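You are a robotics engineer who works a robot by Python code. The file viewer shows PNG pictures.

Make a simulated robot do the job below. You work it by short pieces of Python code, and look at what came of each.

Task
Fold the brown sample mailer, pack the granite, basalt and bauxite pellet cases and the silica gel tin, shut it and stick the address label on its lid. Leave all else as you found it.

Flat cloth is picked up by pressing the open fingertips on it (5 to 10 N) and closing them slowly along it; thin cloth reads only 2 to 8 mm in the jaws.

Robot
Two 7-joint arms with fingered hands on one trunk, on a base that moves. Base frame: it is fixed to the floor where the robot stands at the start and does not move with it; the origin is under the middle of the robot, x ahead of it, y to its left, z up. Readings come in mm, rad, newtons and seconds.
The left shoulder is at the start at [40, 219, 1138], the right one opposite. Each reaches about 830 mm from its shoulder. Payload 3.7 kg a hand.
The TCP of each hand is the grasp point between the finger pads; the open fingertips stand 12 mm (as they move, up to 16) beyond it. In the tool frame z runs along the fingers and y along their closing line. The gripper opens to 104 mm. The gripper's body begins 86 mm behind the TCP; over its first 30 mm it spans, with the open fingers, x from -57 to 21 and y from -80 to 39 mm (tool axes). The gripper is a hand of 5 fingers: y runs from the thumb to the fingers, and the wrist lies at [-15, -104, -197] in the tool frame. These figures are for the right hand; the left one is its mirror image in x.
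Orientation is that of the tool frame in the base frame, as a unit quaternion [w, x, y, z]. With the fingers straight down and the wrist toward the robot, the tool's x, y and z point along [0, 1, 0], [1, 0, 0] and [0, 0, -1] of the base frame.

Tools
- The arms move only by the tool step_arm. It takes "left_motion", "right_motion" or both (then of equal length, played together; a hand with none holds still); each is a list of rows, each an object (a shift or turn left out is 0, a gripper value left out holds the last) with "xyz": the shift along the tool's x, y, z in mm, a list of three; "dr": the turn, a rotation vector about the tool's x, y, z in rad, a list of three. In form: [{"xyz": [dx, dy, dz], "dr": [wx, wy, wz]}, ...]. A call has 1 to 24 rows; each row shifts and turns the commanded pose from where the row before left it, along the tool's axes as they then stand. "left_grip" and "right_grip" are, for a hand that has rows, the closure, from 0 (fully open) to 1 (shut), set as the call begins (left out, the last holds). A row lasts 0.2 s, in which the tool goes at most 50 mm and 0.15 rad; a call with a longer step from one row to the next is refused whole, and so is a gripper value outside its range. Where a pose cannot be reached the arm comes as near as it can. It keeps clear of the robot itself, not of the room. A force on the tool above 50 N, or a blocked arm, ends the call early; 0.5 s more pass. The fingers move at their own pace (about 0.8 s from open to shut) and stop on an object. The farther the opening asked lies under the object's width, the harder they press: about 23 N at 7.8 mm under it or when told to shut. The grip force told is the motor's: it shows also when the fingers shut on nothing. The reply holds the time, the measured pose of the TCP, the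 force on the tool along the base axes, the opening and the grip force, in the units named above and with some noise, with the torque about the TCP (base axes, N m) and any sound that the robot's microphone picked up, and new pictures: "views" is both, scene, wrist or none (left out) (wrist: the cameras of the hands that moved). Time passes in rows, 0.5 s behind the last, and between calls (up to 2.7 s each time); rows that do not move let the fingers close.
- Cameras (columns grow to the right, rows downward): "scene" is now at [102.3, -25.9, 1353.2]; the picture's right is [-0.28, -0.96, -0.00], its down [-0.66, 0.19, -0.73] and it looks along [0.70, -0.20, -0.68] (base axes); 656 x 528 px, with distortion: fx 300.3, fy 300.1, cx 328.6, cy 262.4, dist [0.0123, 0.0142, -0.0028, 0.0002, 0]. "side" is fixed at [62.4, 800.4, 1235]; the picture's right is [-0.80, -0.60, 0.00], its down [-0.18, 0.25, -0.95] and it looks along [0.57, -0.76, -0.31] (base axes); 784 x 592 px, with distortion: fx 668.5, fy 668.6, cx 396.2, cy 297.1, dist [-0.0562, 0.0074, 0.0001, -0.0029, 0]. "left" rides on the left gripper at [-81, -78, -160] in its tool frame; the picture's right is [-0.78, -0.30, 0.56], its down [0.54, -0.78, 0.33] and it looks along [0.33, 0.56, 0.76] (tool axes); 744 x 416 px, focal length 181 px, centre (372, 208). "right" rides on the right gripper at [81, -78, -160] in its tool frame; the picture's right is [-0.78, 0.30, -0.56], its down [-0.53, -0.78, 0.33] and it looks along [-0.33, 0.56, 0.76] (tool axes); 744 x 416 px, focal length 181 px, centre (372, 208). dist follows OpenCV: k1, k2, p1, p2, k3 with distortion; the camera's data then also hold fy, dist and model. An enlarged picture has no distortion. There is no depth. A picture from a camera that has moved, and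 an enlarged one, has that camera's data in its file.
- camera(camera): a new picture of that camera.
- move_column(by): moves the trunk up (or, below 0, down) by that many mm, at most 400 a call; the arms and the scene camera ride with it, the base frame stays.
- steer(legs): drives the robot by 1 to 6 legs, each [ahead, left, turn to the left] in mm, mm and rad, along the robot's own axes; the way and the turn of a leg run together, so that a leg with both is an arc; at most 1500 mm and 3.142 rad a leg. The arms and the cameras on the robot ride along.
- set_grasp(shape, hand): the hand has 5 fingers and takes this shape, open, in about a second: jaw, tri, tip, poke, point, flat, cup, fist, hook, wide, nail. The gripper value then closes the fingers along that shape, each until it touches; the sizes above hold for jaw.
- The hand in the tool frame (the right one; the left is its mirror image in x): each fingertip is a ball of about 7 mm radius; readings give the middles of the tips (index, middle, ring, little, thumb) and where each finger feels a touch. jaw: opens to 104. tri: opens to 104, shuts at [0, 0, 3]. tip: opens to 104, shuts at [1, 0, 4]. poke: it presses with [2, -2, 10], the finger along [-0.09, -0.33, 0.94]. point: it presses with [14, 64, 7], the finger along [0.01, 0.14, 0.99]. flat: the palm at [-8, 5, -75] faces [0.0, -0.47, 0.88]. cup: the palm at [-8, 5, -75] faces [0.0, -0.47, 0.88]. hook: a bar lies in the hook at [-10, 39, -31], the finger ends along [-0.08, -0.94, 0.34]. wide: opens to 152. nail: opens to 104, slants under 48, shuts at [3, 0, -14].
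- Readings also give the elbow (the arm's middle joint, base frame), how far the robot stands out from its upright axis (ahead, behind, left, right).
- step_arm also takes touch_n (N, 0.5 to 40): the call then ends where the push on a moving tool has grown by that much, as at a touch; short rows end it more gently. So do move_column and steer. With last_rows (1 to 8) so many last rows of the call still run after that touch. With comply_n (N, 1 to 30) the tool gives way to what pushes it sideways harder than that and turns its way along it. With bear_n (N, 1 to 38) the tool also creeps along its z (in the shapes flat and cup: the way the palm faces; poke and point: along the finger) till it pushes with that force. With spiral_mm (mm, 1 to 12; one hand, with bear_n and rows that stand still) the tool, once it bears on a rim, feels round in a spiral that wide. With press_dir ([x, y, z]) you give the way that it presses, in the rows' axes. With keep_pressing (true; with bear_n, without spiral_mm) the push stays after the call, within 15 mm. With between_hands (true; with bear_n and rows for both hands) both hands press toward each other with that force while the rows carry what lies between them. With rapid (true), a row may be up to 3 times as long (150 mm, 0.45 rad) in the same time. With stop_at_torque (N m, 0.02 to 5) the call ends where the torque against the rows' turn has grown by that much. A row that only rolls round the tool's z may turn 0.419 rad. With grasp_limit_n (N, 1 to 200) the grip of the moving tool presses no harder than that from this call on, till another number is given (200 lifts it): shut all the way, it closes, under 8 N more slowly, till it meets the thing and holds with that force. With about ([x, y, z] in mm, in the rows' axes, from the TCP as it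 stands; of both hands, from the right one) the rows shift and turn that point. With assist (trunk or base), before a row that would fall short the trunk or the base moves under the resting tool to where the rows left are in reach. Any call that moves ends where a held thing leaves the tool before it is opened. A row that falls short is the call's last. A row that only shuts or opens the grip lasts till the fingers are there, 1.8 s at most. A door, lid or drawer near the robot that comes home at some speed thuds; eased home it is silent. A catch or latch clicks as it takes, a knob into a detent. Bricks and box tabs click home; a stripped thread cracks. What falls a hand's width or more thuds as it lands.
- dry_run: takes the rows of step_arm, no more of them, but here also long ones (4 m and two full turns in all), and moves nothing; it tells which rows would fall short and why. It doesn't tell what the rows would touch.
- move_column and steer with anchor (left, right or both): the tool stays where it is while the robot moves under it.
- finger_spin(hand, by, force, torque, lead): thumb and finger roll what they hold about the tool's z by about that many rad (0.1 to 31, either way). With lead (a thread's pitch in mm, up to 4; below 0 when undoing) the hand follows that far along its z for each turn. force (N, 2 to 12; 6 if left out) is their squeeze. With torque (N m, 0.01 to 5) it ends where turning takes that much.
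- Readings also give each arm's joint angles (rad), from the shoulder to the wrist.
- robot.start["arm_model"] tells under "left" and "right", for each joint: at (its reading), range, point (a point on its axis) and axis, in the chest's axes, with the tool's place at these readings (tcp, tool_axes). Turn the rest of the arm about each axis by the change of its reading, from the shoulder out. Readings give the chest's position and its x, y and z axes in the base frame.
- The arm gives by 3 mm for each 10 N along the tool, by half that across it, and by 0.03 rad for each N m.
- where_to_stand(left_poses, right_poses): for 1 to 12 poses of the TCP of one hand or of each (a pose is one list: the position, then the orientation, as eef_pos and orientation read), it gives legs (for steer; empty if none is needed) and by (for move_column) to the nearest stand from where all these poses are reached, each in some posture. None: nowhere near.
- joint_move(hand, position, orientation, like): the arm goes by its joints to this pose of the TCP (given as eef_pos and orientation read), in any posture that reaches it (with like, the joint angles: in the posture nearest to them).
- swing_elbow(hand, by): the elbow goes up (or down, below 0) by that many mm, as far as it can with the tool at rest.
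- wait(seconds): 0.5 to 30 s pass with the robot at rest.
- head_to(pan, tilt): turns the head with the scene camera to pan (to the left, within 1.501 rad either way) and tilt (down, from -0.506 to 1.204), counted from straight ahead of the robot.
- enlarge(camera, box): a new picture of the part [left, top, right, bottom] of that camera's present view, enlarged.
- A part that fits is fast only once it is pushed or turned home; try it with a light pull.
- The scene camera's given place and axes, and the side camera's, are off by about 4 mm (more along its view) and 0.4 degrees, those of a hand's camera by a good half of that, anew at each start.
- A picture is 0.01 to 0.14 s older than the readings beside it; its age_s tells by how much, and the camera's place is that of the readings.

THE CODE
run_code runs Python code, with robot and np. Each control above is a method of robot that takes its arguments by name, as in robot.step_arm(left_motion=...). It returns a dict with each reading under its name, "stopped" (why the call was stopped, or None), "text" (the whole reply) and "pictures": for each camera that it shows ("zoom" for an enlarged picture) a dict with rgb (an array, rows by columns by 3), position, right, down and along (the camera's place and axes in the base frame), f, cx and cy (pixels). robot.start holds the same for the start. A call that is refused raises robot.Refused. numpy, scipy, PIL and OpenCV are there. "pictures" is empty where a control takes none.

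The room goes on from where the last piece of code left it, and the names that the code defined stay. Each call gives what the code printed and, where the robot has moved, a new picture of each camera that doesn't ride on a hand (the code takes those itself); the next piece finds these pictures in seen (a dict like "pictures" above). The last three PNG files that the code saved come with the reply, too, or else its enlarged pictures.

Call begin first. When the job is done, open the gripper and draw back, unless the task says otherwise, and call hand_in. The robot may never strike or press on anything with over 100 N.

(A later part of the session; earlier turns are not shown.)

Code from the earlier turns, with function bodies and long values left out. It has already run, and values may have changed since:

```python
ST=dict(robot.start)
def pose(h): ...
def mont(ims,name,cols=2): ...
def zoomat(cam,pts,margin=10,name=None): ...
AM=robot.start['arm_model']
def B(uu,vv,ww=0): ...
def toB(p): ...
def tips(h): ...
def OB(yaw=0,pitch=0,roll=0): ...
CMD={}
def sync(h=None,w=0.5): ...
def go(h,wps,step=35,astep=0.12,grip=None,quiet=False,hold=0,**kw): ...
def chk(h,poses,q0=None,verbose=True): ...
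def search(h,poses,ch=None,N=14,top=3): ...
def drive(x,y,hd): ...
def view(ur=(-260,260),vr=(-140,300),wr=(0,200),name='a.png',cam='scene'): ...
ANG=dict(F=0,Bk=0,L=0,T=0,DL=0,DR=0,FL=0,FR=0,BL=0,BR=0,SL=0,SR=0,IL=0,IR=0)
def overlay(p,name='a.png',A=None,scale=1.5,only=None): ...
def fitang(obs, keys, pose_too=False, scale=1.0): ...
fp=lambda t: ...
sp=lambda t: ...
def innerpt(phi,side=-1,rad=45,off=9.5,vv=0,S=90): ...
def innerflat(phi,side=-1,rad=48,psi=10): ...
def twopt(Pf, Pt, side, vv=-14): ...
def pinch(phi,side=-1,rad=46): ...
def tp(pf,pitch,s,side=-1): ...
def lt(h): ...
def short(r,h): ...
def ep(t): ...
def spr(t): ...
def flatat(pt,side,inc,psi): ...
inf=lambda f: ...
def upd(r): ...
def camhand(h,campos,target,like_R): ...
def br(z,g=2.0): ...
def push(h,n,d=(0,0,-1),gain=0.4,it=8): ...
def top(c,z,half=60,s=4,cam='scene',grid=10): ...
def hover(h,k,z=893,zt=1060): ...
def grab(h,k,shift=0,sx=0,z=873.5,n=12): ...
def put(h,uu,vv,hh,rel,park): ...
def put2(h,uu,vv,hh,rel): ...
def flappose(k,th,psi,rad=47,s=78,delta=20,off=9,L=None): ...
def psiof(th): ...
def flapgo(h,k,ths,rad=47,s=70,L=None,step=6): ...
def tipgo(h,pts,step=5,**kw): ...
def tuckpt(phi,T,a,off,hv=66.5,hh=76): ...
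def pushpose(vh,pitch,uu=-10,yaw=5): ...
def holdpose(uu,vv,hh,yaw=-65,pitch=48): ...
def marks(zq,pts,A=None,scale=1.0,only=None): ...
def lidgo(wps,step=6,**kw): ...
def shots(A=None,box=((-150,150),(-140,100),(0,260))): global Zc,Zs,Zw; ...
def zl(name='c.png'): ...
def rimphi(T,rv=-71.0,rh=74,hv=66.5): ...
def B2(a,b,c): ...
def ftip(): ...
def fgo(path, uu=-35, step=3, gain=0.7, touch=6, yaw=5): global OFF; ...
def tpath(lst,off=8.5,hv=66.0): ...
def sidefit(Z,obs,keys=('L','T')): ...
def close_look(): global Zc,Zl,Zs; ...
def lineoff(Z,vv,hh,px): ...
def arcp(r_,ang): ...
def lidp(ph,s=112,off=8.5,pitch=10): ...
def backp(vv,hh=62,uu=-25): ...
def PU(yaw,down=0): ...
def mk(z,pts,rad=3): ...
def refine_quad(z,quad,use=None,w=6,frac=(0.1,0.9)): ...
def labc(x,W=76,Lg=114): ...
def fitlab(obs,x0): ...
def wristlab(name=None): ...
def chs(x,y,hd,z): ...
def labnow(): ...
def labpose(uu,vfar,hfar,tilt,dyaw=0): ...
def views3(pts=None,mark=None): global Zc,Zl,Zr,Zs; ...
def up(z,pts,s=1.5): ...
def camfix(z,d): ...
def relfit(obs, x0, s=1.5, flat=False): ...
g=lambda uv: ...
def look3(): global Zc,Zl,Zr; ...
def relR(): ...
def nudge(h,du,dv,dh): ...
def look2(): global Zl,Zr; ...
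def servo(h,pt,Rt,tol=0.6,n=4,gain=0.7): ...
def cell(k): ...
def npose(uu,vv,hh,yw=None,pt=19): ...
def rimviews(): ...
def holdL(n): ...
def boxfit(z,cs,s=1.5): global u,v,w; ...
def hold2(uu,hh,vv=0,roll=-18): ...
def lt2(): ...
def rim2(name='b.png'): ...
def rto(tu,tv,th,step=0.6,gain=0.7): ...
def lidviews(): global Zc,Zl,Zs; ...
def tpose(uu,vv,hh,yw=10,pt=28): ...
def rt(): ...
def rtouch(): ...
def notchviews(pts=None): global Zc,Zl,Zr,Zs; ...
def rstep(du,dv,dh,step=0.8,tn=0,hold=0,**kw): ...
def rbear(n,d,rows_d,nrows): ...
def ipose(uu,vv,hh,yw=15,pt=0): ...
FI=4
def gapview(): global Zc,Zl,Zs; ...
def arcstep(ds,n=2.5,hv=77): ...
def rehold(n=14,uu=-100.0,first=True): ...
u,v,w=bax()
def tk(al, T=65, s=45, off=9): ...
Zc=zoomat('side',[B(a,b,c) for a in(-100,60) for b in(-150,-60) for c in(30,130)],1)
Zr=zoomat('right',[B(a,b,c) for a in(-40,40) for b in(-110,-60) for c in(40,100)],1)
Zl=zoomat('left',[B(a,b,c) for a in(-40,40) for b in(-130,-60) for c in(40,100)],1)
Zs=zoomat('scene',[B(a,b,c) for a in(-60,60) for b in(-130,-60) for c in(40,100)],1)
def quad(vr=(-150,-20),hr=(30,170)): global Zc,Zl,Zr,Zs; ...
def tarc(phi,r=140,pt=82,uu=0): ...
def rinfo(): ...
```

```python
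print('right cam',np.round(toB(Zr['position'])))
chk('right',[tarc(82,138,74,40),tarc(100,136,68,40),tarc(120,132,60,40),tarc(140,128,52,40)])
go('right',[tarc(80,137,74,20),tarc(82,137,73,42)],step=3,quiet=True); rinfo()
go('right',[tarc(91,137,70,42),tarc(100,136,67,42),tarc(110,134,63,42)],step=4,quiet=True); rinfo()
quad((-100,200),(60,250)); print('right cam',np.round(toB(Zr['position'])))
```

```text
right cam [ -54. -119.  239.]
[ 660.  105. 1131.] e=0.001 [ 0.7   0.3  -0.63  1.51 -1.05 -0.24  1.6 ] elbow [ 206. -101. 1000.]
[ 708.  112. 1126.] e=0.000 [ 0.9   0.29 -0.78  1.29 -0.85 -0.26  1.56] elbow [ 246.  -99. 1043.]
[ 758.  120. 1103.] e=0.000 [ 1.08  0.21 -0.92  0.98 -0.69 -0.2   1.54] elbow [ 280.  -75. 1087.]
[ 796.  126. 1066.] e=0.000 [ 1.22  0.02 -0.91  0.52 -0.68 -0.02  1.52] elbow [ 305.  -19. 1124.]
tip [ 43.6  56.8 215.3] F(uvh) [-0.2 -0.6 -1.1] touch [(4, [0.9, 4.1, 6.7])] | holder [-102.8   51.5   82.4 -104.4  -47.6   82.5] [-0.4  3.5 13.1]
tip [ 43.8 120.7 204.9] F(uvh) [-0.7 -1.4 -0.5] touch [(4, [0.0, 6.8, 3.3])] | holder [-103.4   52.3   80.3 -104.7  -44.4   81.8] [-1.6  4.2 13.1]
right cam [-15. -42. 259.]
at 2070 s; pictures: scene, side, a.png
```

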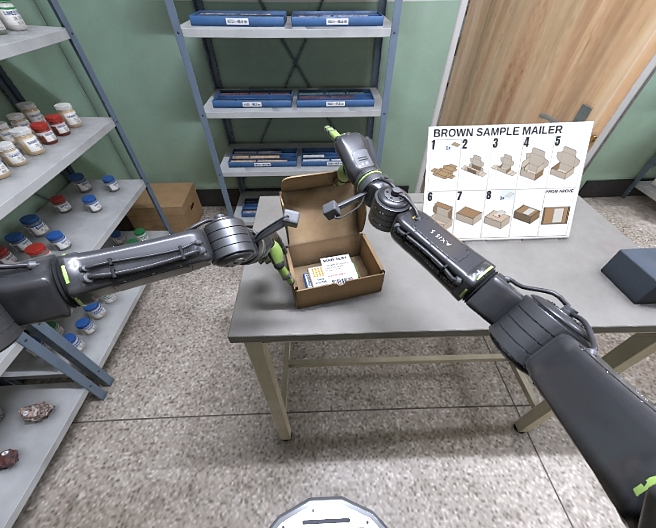

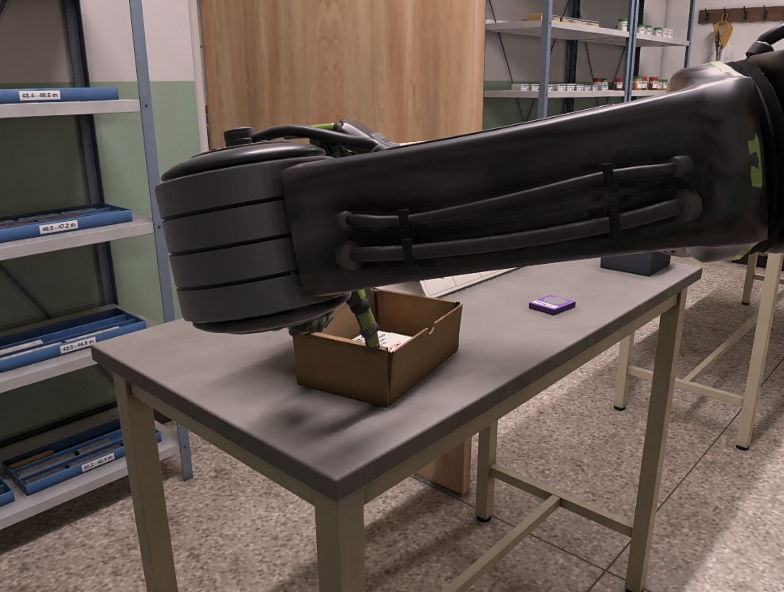

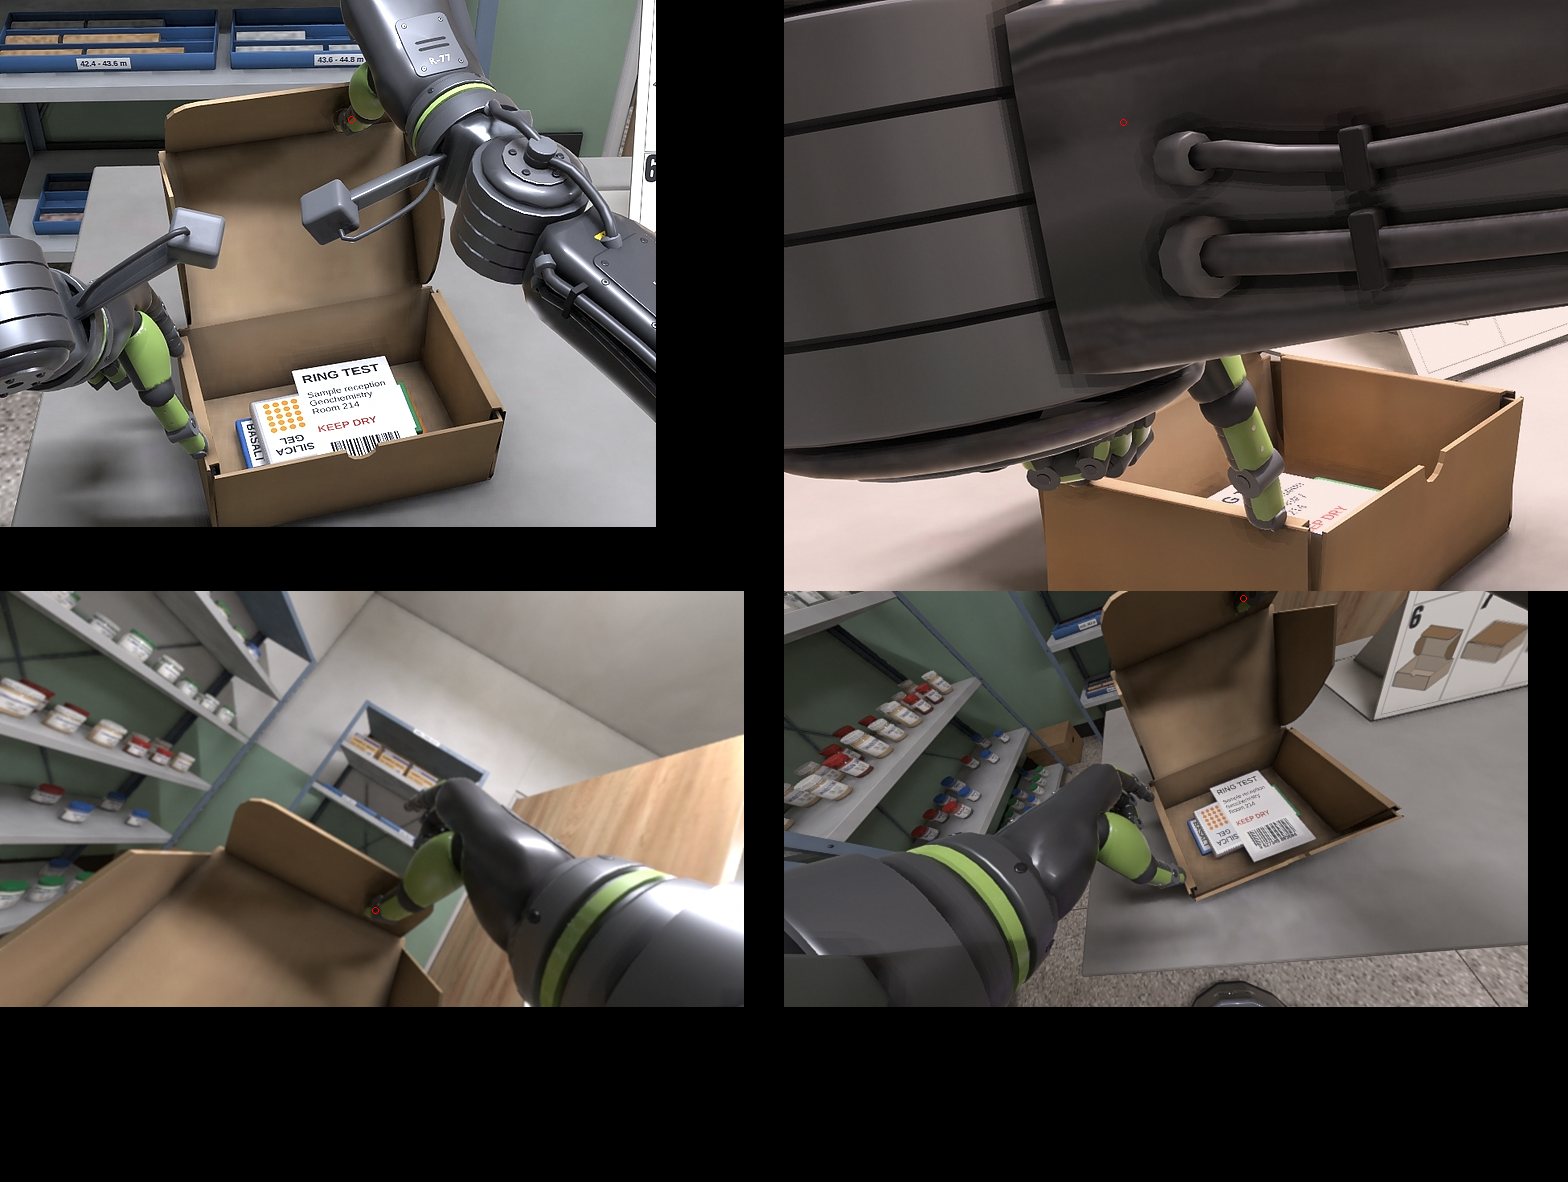

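```python
chk('right',[tarc(118,128,58,32),tarc(130,122,53,24),tarc(146,116,46,22)])
go('right',[tarc(118,128,58,32),tarc(126,124,55,26),tarc(134,120,52,24)],step=4,quiet=True); rinfo()
go('right',[tarc(141,117,48,22),tarc(147,115,45,22)],step=3,quiet=True); rinfo()
upd(robot.wait(seconds=2))
quad((-100,220),(60,250))
go('right',[tarc(135,112,48,22),tarc(120,108,50,22),tarc(105,105,52,22),tarc(90,104,52,22),tarc(75,110,50,25)],step=5,quiet=True); rinfo()
go('right',[tpose(60,-10,210,8,45),tpose(150,-80,230,8,35)],step=14)
Zs=view((-130,130),(-90,170),(0,250),name='b.png')
```

```text
[ 752.  128. 1101.] e=0.000 [ 1.12  0.24 -1.02  1.02 -0.54 -0.26  1.49] elbow [ 283.  -84. 1097.]
[ 774.  139. 1078.] e=0.000 [ 1.21  0.15 -1.12  0.81 -0.44 -0.21  1.48] elbow [ 298.  -56. 1118.]
[ 796.  145. 1045.] e=0.000 [ 1.32 -0.04 -1.25  0.38 -0.28 -0.03  1.47] elbow [ 312.    2. 1149.]
tip [ 26.  159.6 167.6] F(uvh) [0.4 0.  1.3] touch [(4, [4.2, 4.0, -9.1])] | holder [ -99.8   51.8   80.9 -101.9  -46.5   79.1] [-1.3  1.9 12.8]
tip [ 21.8 174.2 143.1] F(uvh) [-0.5 -0.4  1.1] touch [(4, [2.7, 2.0, -9.9])] | holder [ -99.2   51.7   81.6 -101.8  -46.7   79.2] [-2.2  1.6 13.4]
tip [ 28.1  46.2 180.7] F(uvh) [0.5 0.1 0. ] touch None | holder [ -99.8   51.6   80.8 -102.4  -47.1   79. ] [-1.2  1.6 13.2]
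R p=[ 575.2  -13.5 1125.6] F=[-0.5 -0.5 -0.6] gap=100.2 gf=0.0 |  left_still pressing with: 13 / left_touch: [[-1.1, 54.4, 11.0], -, -, -, -]
     err [ 1.2  0.1 -0. ] 0.2
at 2099 s; pictures: scene, side, a.png, b.png
```

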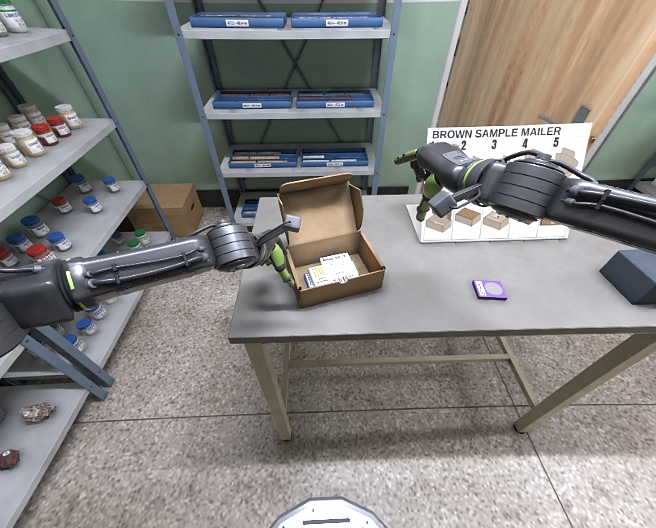

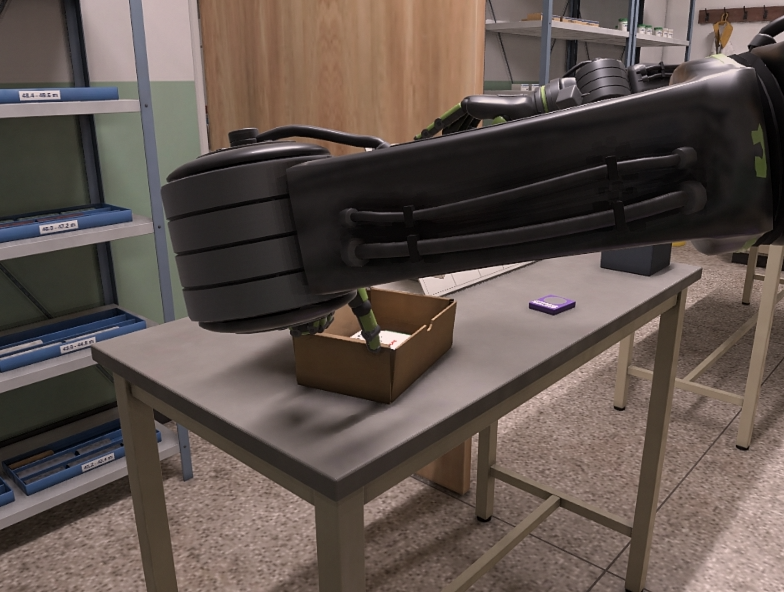

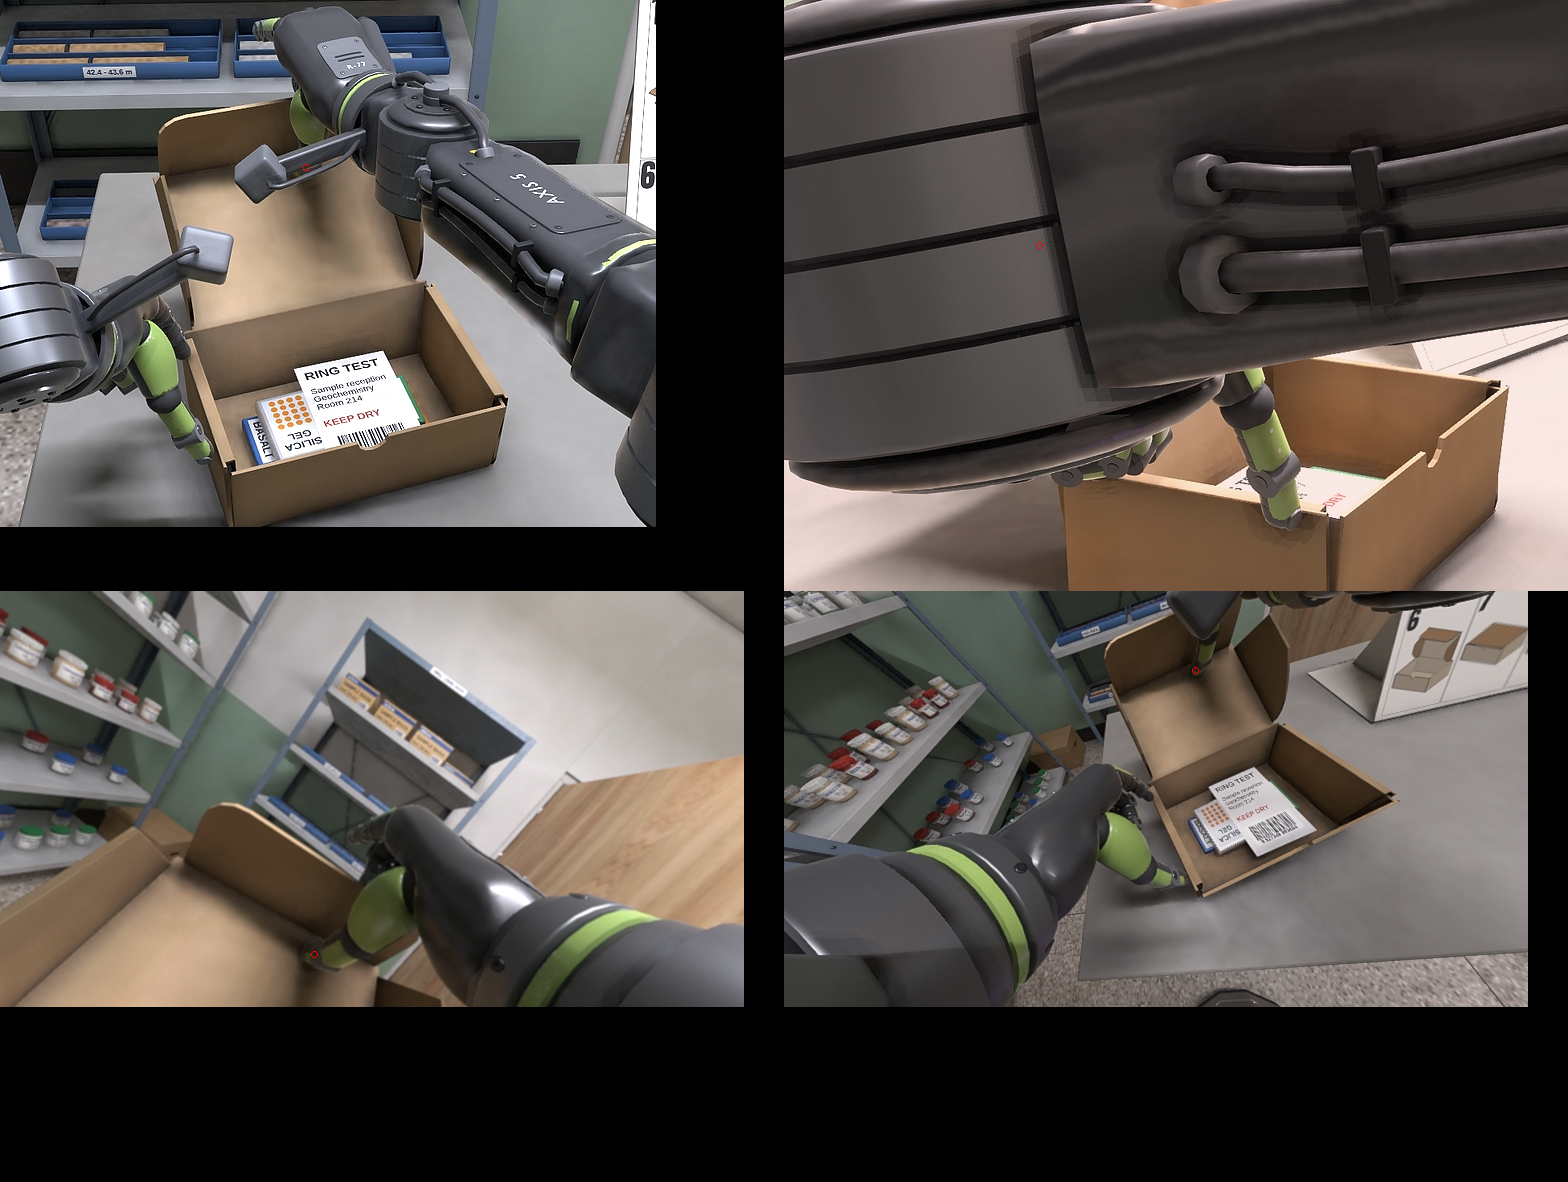

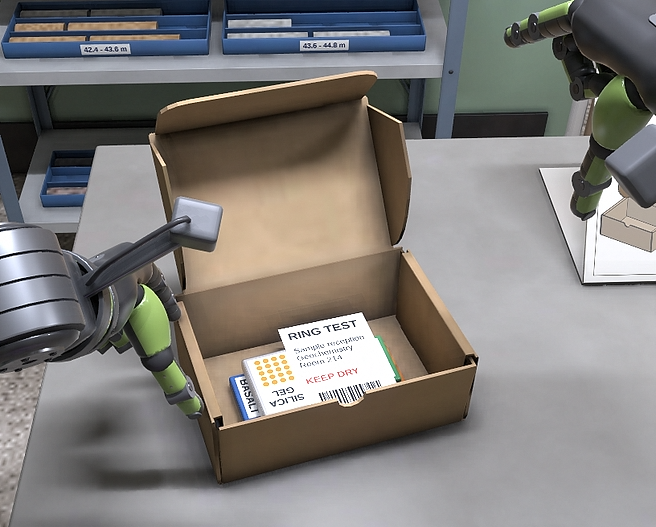

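```python
sync('left',0); p,R=CMD['left']
go('left',(p+[0,0,25]-4*u,R),step=4,quiet=True); sync('left'); p,R=CMD['left']
go('left',[(p+[0,0,25]-30*u,R),(p+[0,0,70]-110*u-30*v,R)],step=14)
Zs=view((-125,125),(-90,140),(0,250),name=None); overlay(Zs,'a.png',only=['F','Bk'])
Zc=zoomat('side',[B(a,b,c) for a in(-120,120) for b in(-90,140) for c in(0,250)],2); overlay(Zc,'b.png',only=['F','Bk'])
```

```text
L p=[572.4 240.3 958.2] F=[-0.5 -0.1  0.5] gap=83.4 gf=0.0 |  
     err [-1.7 -1.  -9.5] 1.8
L p=[ 527.8  346.9 1029.3] F=[ 0.4  0.9 -0.3] gap=83.4 gf=0.1 |  
     err [0.  1.6 1.3] 0.0
at 2104 s; pictures: scene, side, a.png, b.png
```

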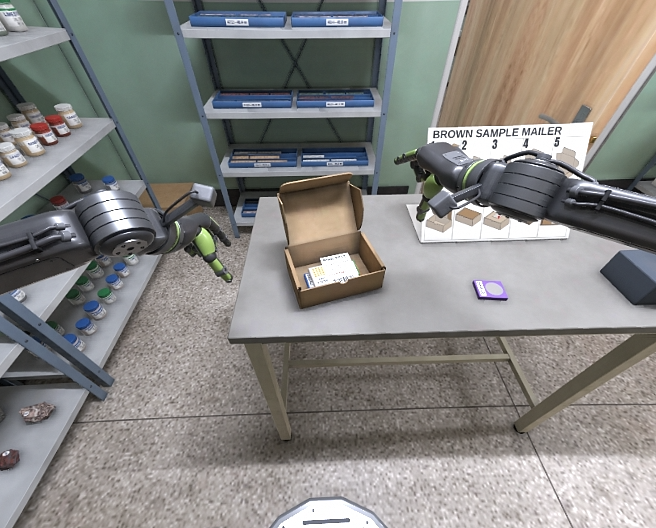

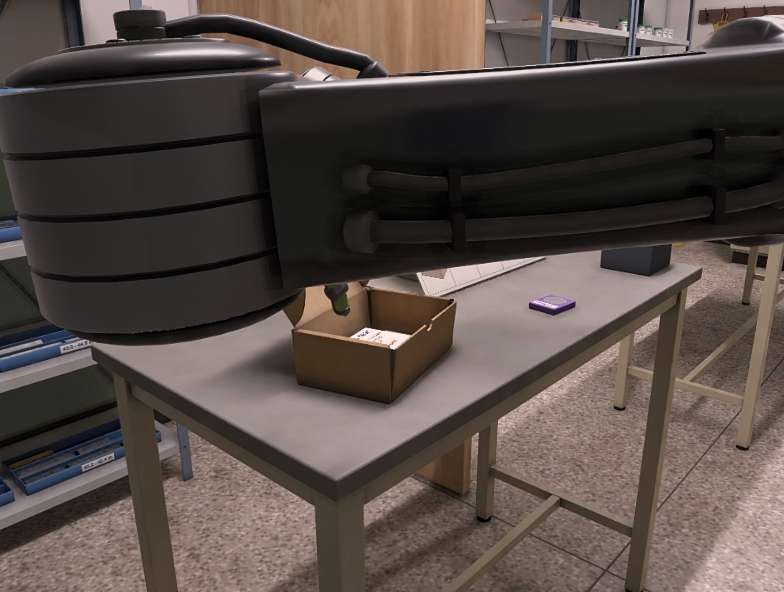

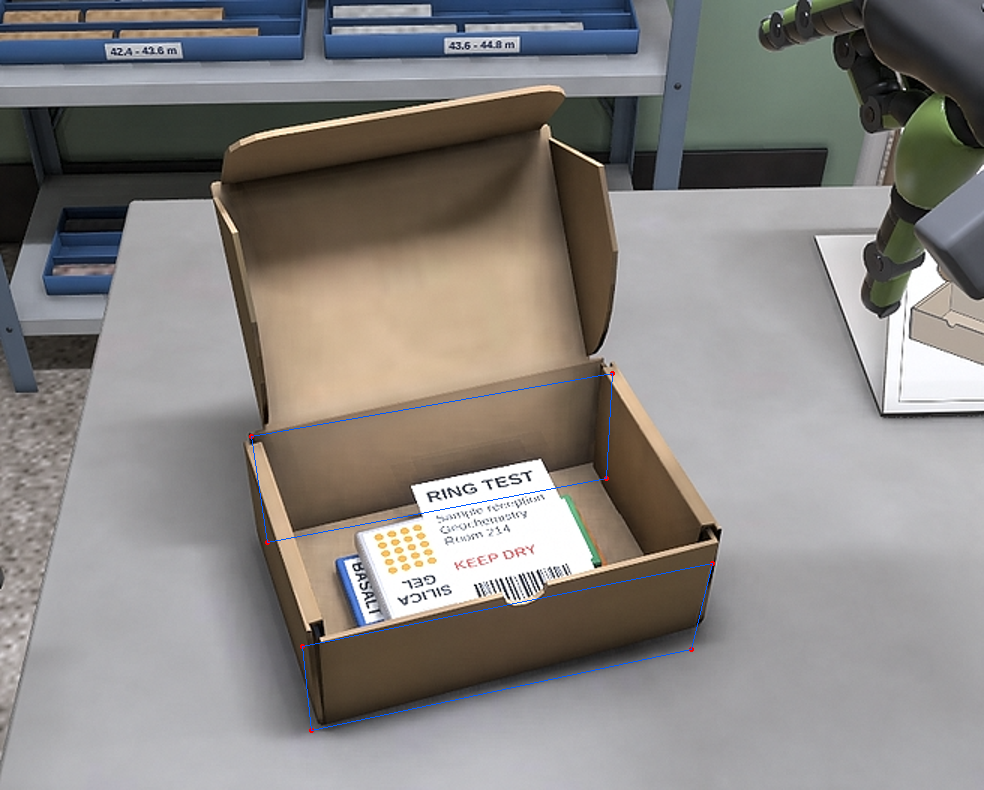

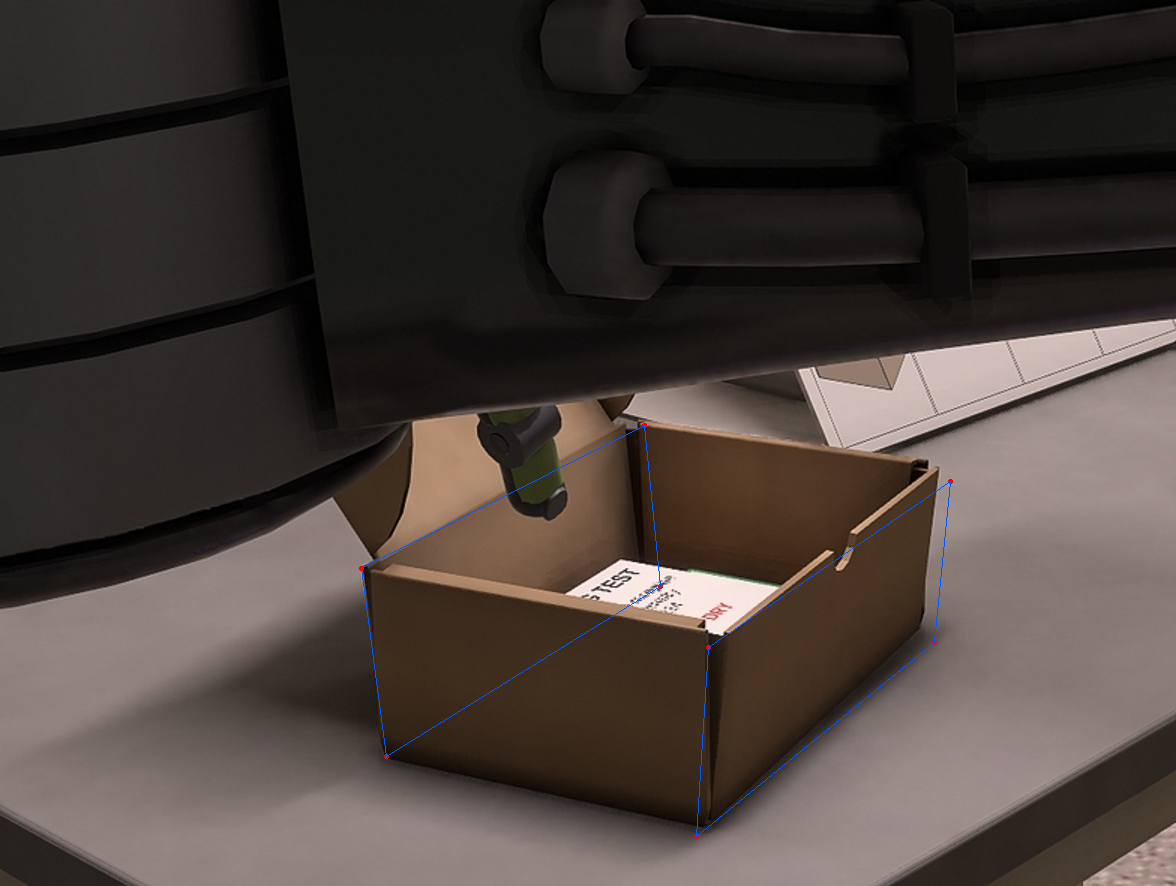

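```python
boxfit(Zs,{'FL':(309,624),'FR':(720,530),'BL':(245,445),'BR':(618,366)})
ANG['L']=-20; ANG['T']=60
fitang([(Zs,(216,186),'L',1),(Zs,(546,127),'L',2),(Zs,(268,432),'L',0),(Zs,(592,360),'L',3),(Zs,(255,135),'T',3),(Zs,(535,88),'T',4),(Zs,(603,165),'DR',5),(Zs,(614,252),'DR',4),(Zs,(237,232),'DL',5),(Zs,(323,640),'F',1),(Zs,(716,541),'F',2)],['L','T','DL','DR','F','Bk'],scale=1.5)
overlay(Zs,'a.png',only=['F','Bk','L','T','DL','DR'])
Zi=zoomat('scene',[B(a,b,c) for a in(-90,90) for b in(-65,65) for c in(0,40)],1,name='b.png')
```

```text
[ 9.4 -3.1  2.9] [-2.1  3.8  1.9 -0.5  1.1 -3.  -0.8 -2. ] {'c': array([595.146, 132.606, 860.   ]), 'yaw': np.float64(10.742741158487515)}
{'L': -35.1, 'T': 79.0, 'DL': 88.5, 'DR': 90.1, 'F': 84.9, 'Bk': 86.5} res [ 0.4 -1.   3.3  0.7  0.7 -0.4  0.8  2.5 11.  -2.9  4.3 -0.7 -1.7 -1.9  0.9 -2.9 -0.7 -3.8 -2.6 -0.6  1.3  0.8] 
at 2104 s; pictures: a.png, b.png
```

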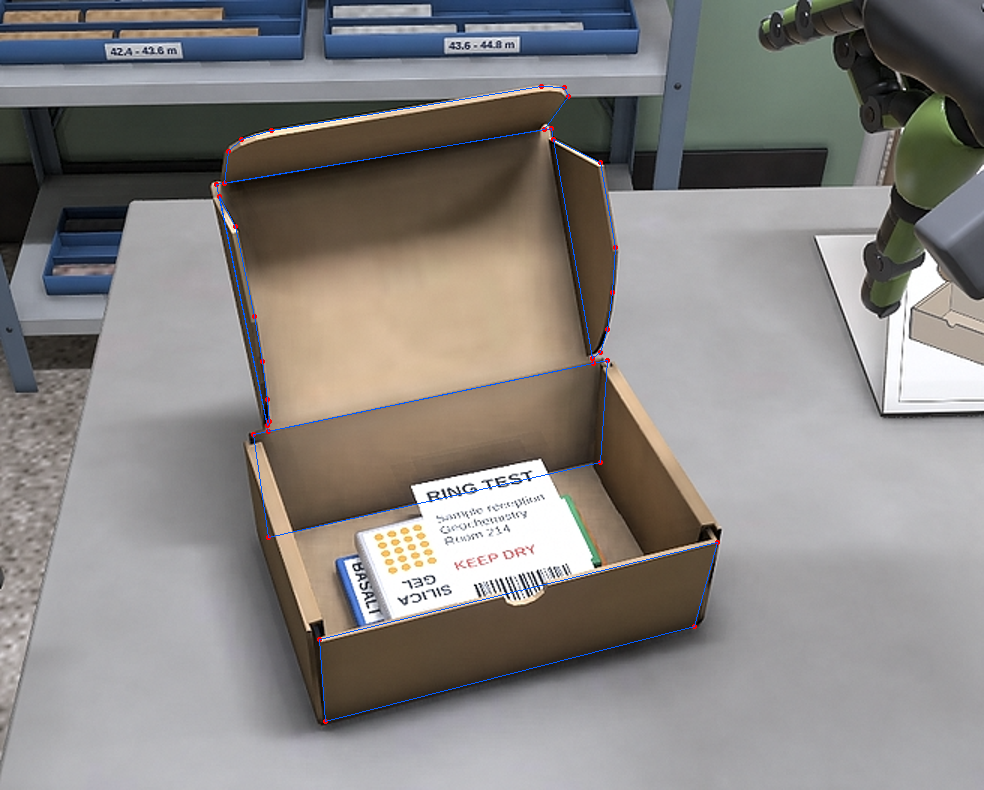

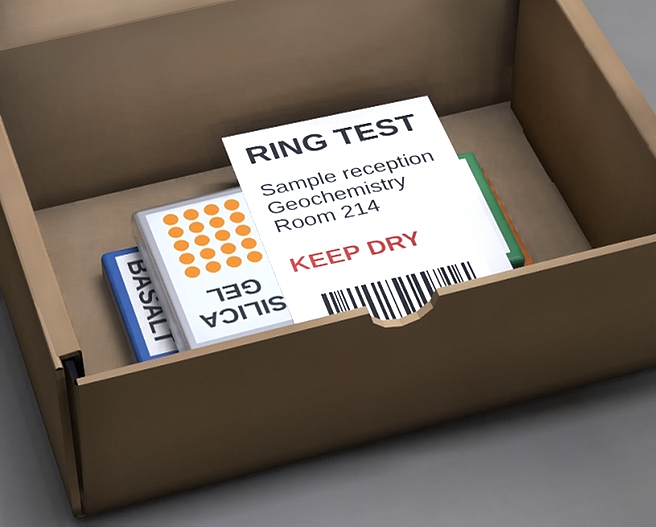

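```python
upd(robot.set_grasp(shape='tri',hand='right')); sync('right')
print(ST['right_fingertips'],ST['right_finger_gap'])
for g in (0.12,0.2,0.26,0.32):
    go('right',[(None,None)],grip=g,hold=2,quiet=True); print(g,ST['right_finger_gap'],ST['right_fingertips'])
go('right',[(None,None)],grip=0.1,hold=1,quiet=True)
print(ST['right_joint angles'], np.round(AM['right']['range'],2).tolist())
ps=[(B(130,-60,230),OB(45,10)),(B(20,-44,170),OB(90)),(B(20,-44,33),OB(90))]
chk('right',ps)
search('right',ps[1:]);
```

```text
[[7.5, 58.6, 3.3], [-9.3, 59.2, 3.6], [-24.8, -7.1, -55.2], [-36.0, -8.8, -62.0], [-0.5, -59.7, 0.9]] 96.0
0.12 93.3 [[8.7, 53.1, 4.2], [-9.2, 53.3, 3.6], [-24.8, -7.1, -55.2], [-36.9, -7.8, -61.1], [-0.4, -52.7, 3.1]]
0.2 84.6 [[7.9, 47.8, 4.1], [-9.5, 47.8, 4.2], [-24.8, -6.1, -55.8], [-36.3, -7.2, -61.8], [-0.3, -48.5, 3.6]]
0.26 77.1 [[9.2, 45.8, 4.4], [-9.0, 46.0, 4.4], [-25.4, -7.3, -54.6], [-37.6, -7.5, -61.1], [0.0, -46.0, 3.5]]
0.32 70.8 [[8.2, 42.9, 4.3], [-9.3, 42.5, 4.5], [-25.4, -7.3, -54.6], [-35.3, -7.7, -61.6], [-0.1, -42.6, 3.2]]
[1.611, 1.011, -1.606, 1.887, 0.595, -0.581, 1.08] [[-1.15, 2.97], [-0.4, 2.57], [-2.57, 2.57], [0.03, 2.51], [-2.86, 2.86], [-2.01, 2.01], [-3.0, 3.0]]
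[ 560.   -6. 1090.] e=0.000 [ 1.77  0.78 -1.77  1.31  2.24 -0.88 -0.74] elbow [ 221. -230. 1269.]
[ 556.  105. 1030.] e=0.000 [ 1.62  0.24 -1.69  0.72  2.32 -1.42 -1.44] elbow [ 311.  -86. 1237.]
[556. 105. 893.] e=0.001 [ 1.38  0.14 -1.71  0.51  2.29 -1.32 -1.65] elbow [ 311.  -55. 1162.]
  m=0.47 [ 1.57  0.24 -1.56  0.71 -0.94  1.46  1.73] -> [ 1.34  0.15 -1.54  0.51 -1.02  1.35  1.52] elbow [ 311.  -86. 1225.]
  m=0.44 [ 1.46  0.22 -1.22  0.72  1.89 -1.57 -1.35] -> [ 1.25  0.13 -1.15  0.51  1.74 -1.44 -1.59] elbow [ 311.  -81. 1197.]
  m=0.37 [ 1.4   0.2  -1.03  0.71 -1.43  1.63  1.8 ] -> [ 1.3   0.14 -1.37  0.51 -1.19  1.39  1.54] elbow [ 311.  -74. 1182.]
at 2112 s; pictures: scene, side
```

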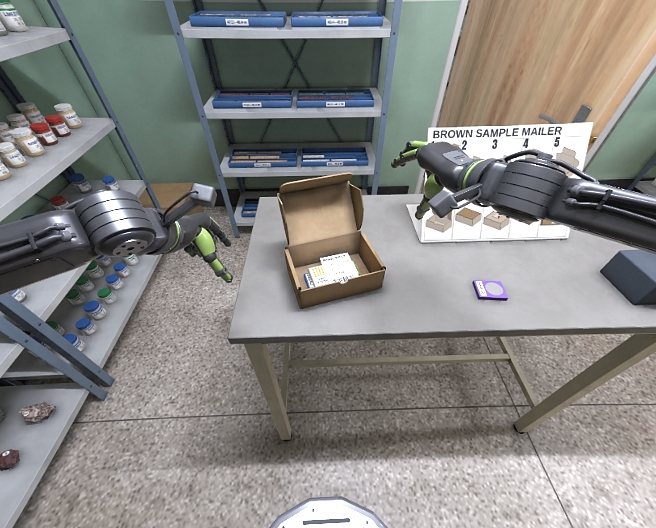

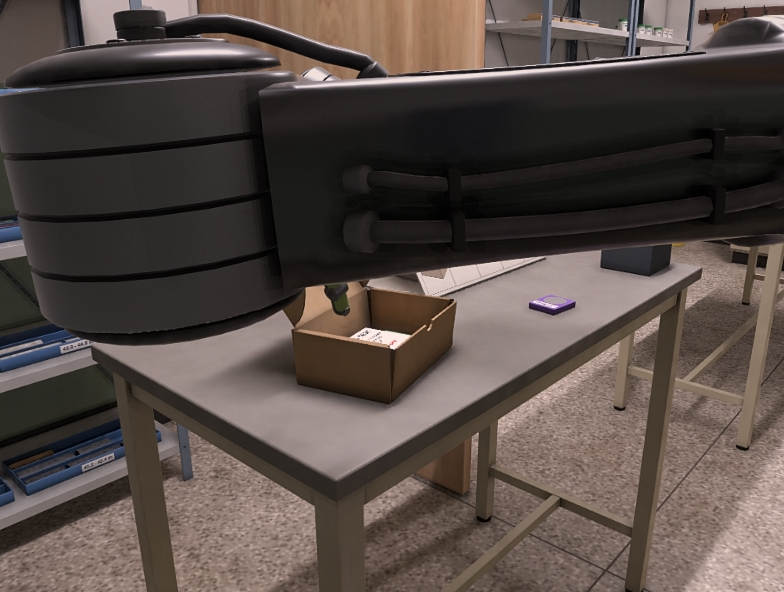

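```python
print(ST['stands out'])
sync()
p,R=CMD['right']; go('right',(p+[-150,-90,10],R),step=25,quiet=True)
p,R=CMD['left']; go('left',(p+[-90,-10,50],R),step=25,quiet=True)
drive(45,170,2)
sync(); print(ST['robot x, y, heading'],ST['chest position'],pose('left')[0],pose('right')[0])
ps=[(B(130,-90,230),OB(45,10)),(B(20,-44,170),OB(90)),(B(20,-44,33),OB(90))]
chk('right',ps)
search('right',ps[1:]);
```

```text
[669.0, 297.0, 540.0, 544.0]
L p=[ 481.1  341.9 1077.7] F=[ 0.1 -1.2 -0.1] gap=83.4 gf=0.1 | R p=[ 522.7  -93.5 1135.6] F=[-0.2  0.   0.5] gap=94.4 gf=0.0 |  
[43.4, 171.1, 0.033] [46.2, 169.3, 1217.5] [527.0, 302.0, 553.0, 604.0]
[43.4, 171.1, 0.033] [45.7, 169.6, 1218.4] [ 480.6  342.1 1078. ] [ 523.5  -94.6 1135. ]
[ 531.  -12. 1090.] e=0.001 [ 1.69  1.16 -1.56  1.9   1.84 -0.86 -0.26] elbow [ 245. -324. 1237.]
[ 556.  105. 1030.] e=0.000 [ 1.57  0.58 -1.54  1.35  2.11 -1.24 -1.04] elbow [ 373. -193. 1219.]
[556. 105. 893.] e=0.000 [ 1.33  0.54 -1.6   1.26  2.03 -1.06 -1.21] elbow [ 372. -181. 1153.]
  m=0.80 [ 1.61  0.58 -1.61  1.35 -0.98  1.2   2.08] -> [ 1.33  0.54 -1.59  1.26 -1.11  1.06  1.94] elbow [ 373. -193. 1230.]
  m=0.62 [ 1.39  0.55 -1.24  1.35  1.89 -1.39 -0.96] -> [ 1.13  0.51 -1.23  1.26  1.75 -1.25 -1.14] elbow [ 373. -186. 1175.]
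at 2120 s; pictures: scene, side
```

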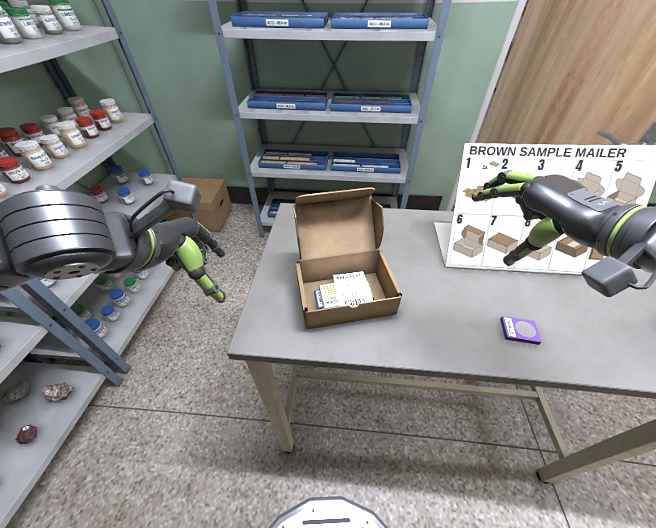

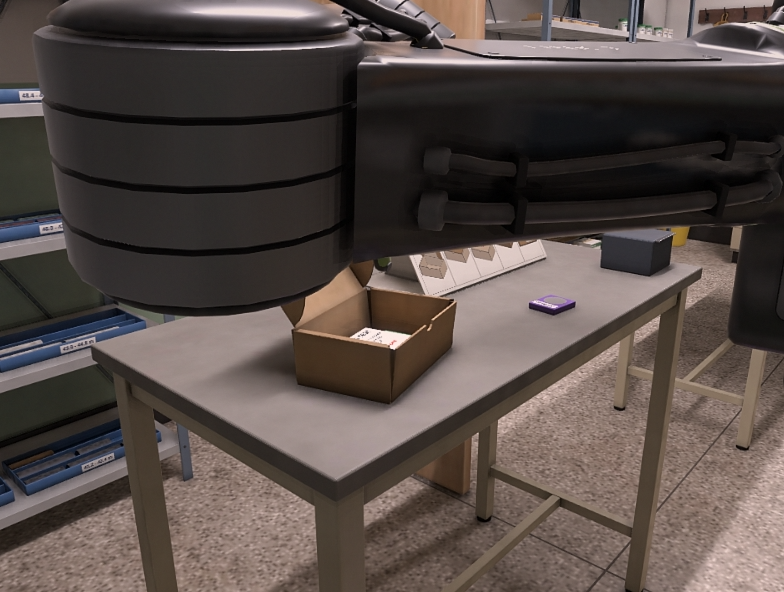

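```python
Zs=view((-125,125),(-90,140),(0,250),name=None); overlay(Zs,'c.png',only=['F','Bk','SL','SR'])
go('right',[(B(150,-90,240),OB(45,10)),(B(70,-70,200),OB(90))],step=20,astep=0.07)
print(ST['right_joint angles'])
go('left',[(B(-150,-20,150),OB(0,0,-22))],step=20,astep=0.06)
sync()
pts=[B(a,b,c) for a in(-105,105) for b in(-70,70) for c in(20,76)]
Zr=zoomat('right',pts,3); Zl=zoomat('left',pts,3)
overlay(Zr,'a.png',only=['F','Bk','SL','SR']); overlay(Zl,'b.png',only=['F','Bk','SL','SR'])
```

```text
R p=[ 538.9   53.7 1059.8] F=[-0.4 -0.4  0.8] gap=94.4 gf=0.1 |  
     err [-0.5  2.9 -0.2] 0.3
[1.609, 0.73, -1.499, 1.461, 2.136, -1.321, -1.035]
L p=[ 550.1  277.5 1009. ] F=[-0.5  0.4  1.3] gap=83.4 gf=0.1 |  
     err [ 2.6  1.3 -1. ] 0.2
at 2127 s; pictures: scene, side, c.png, a.png, b.png
```

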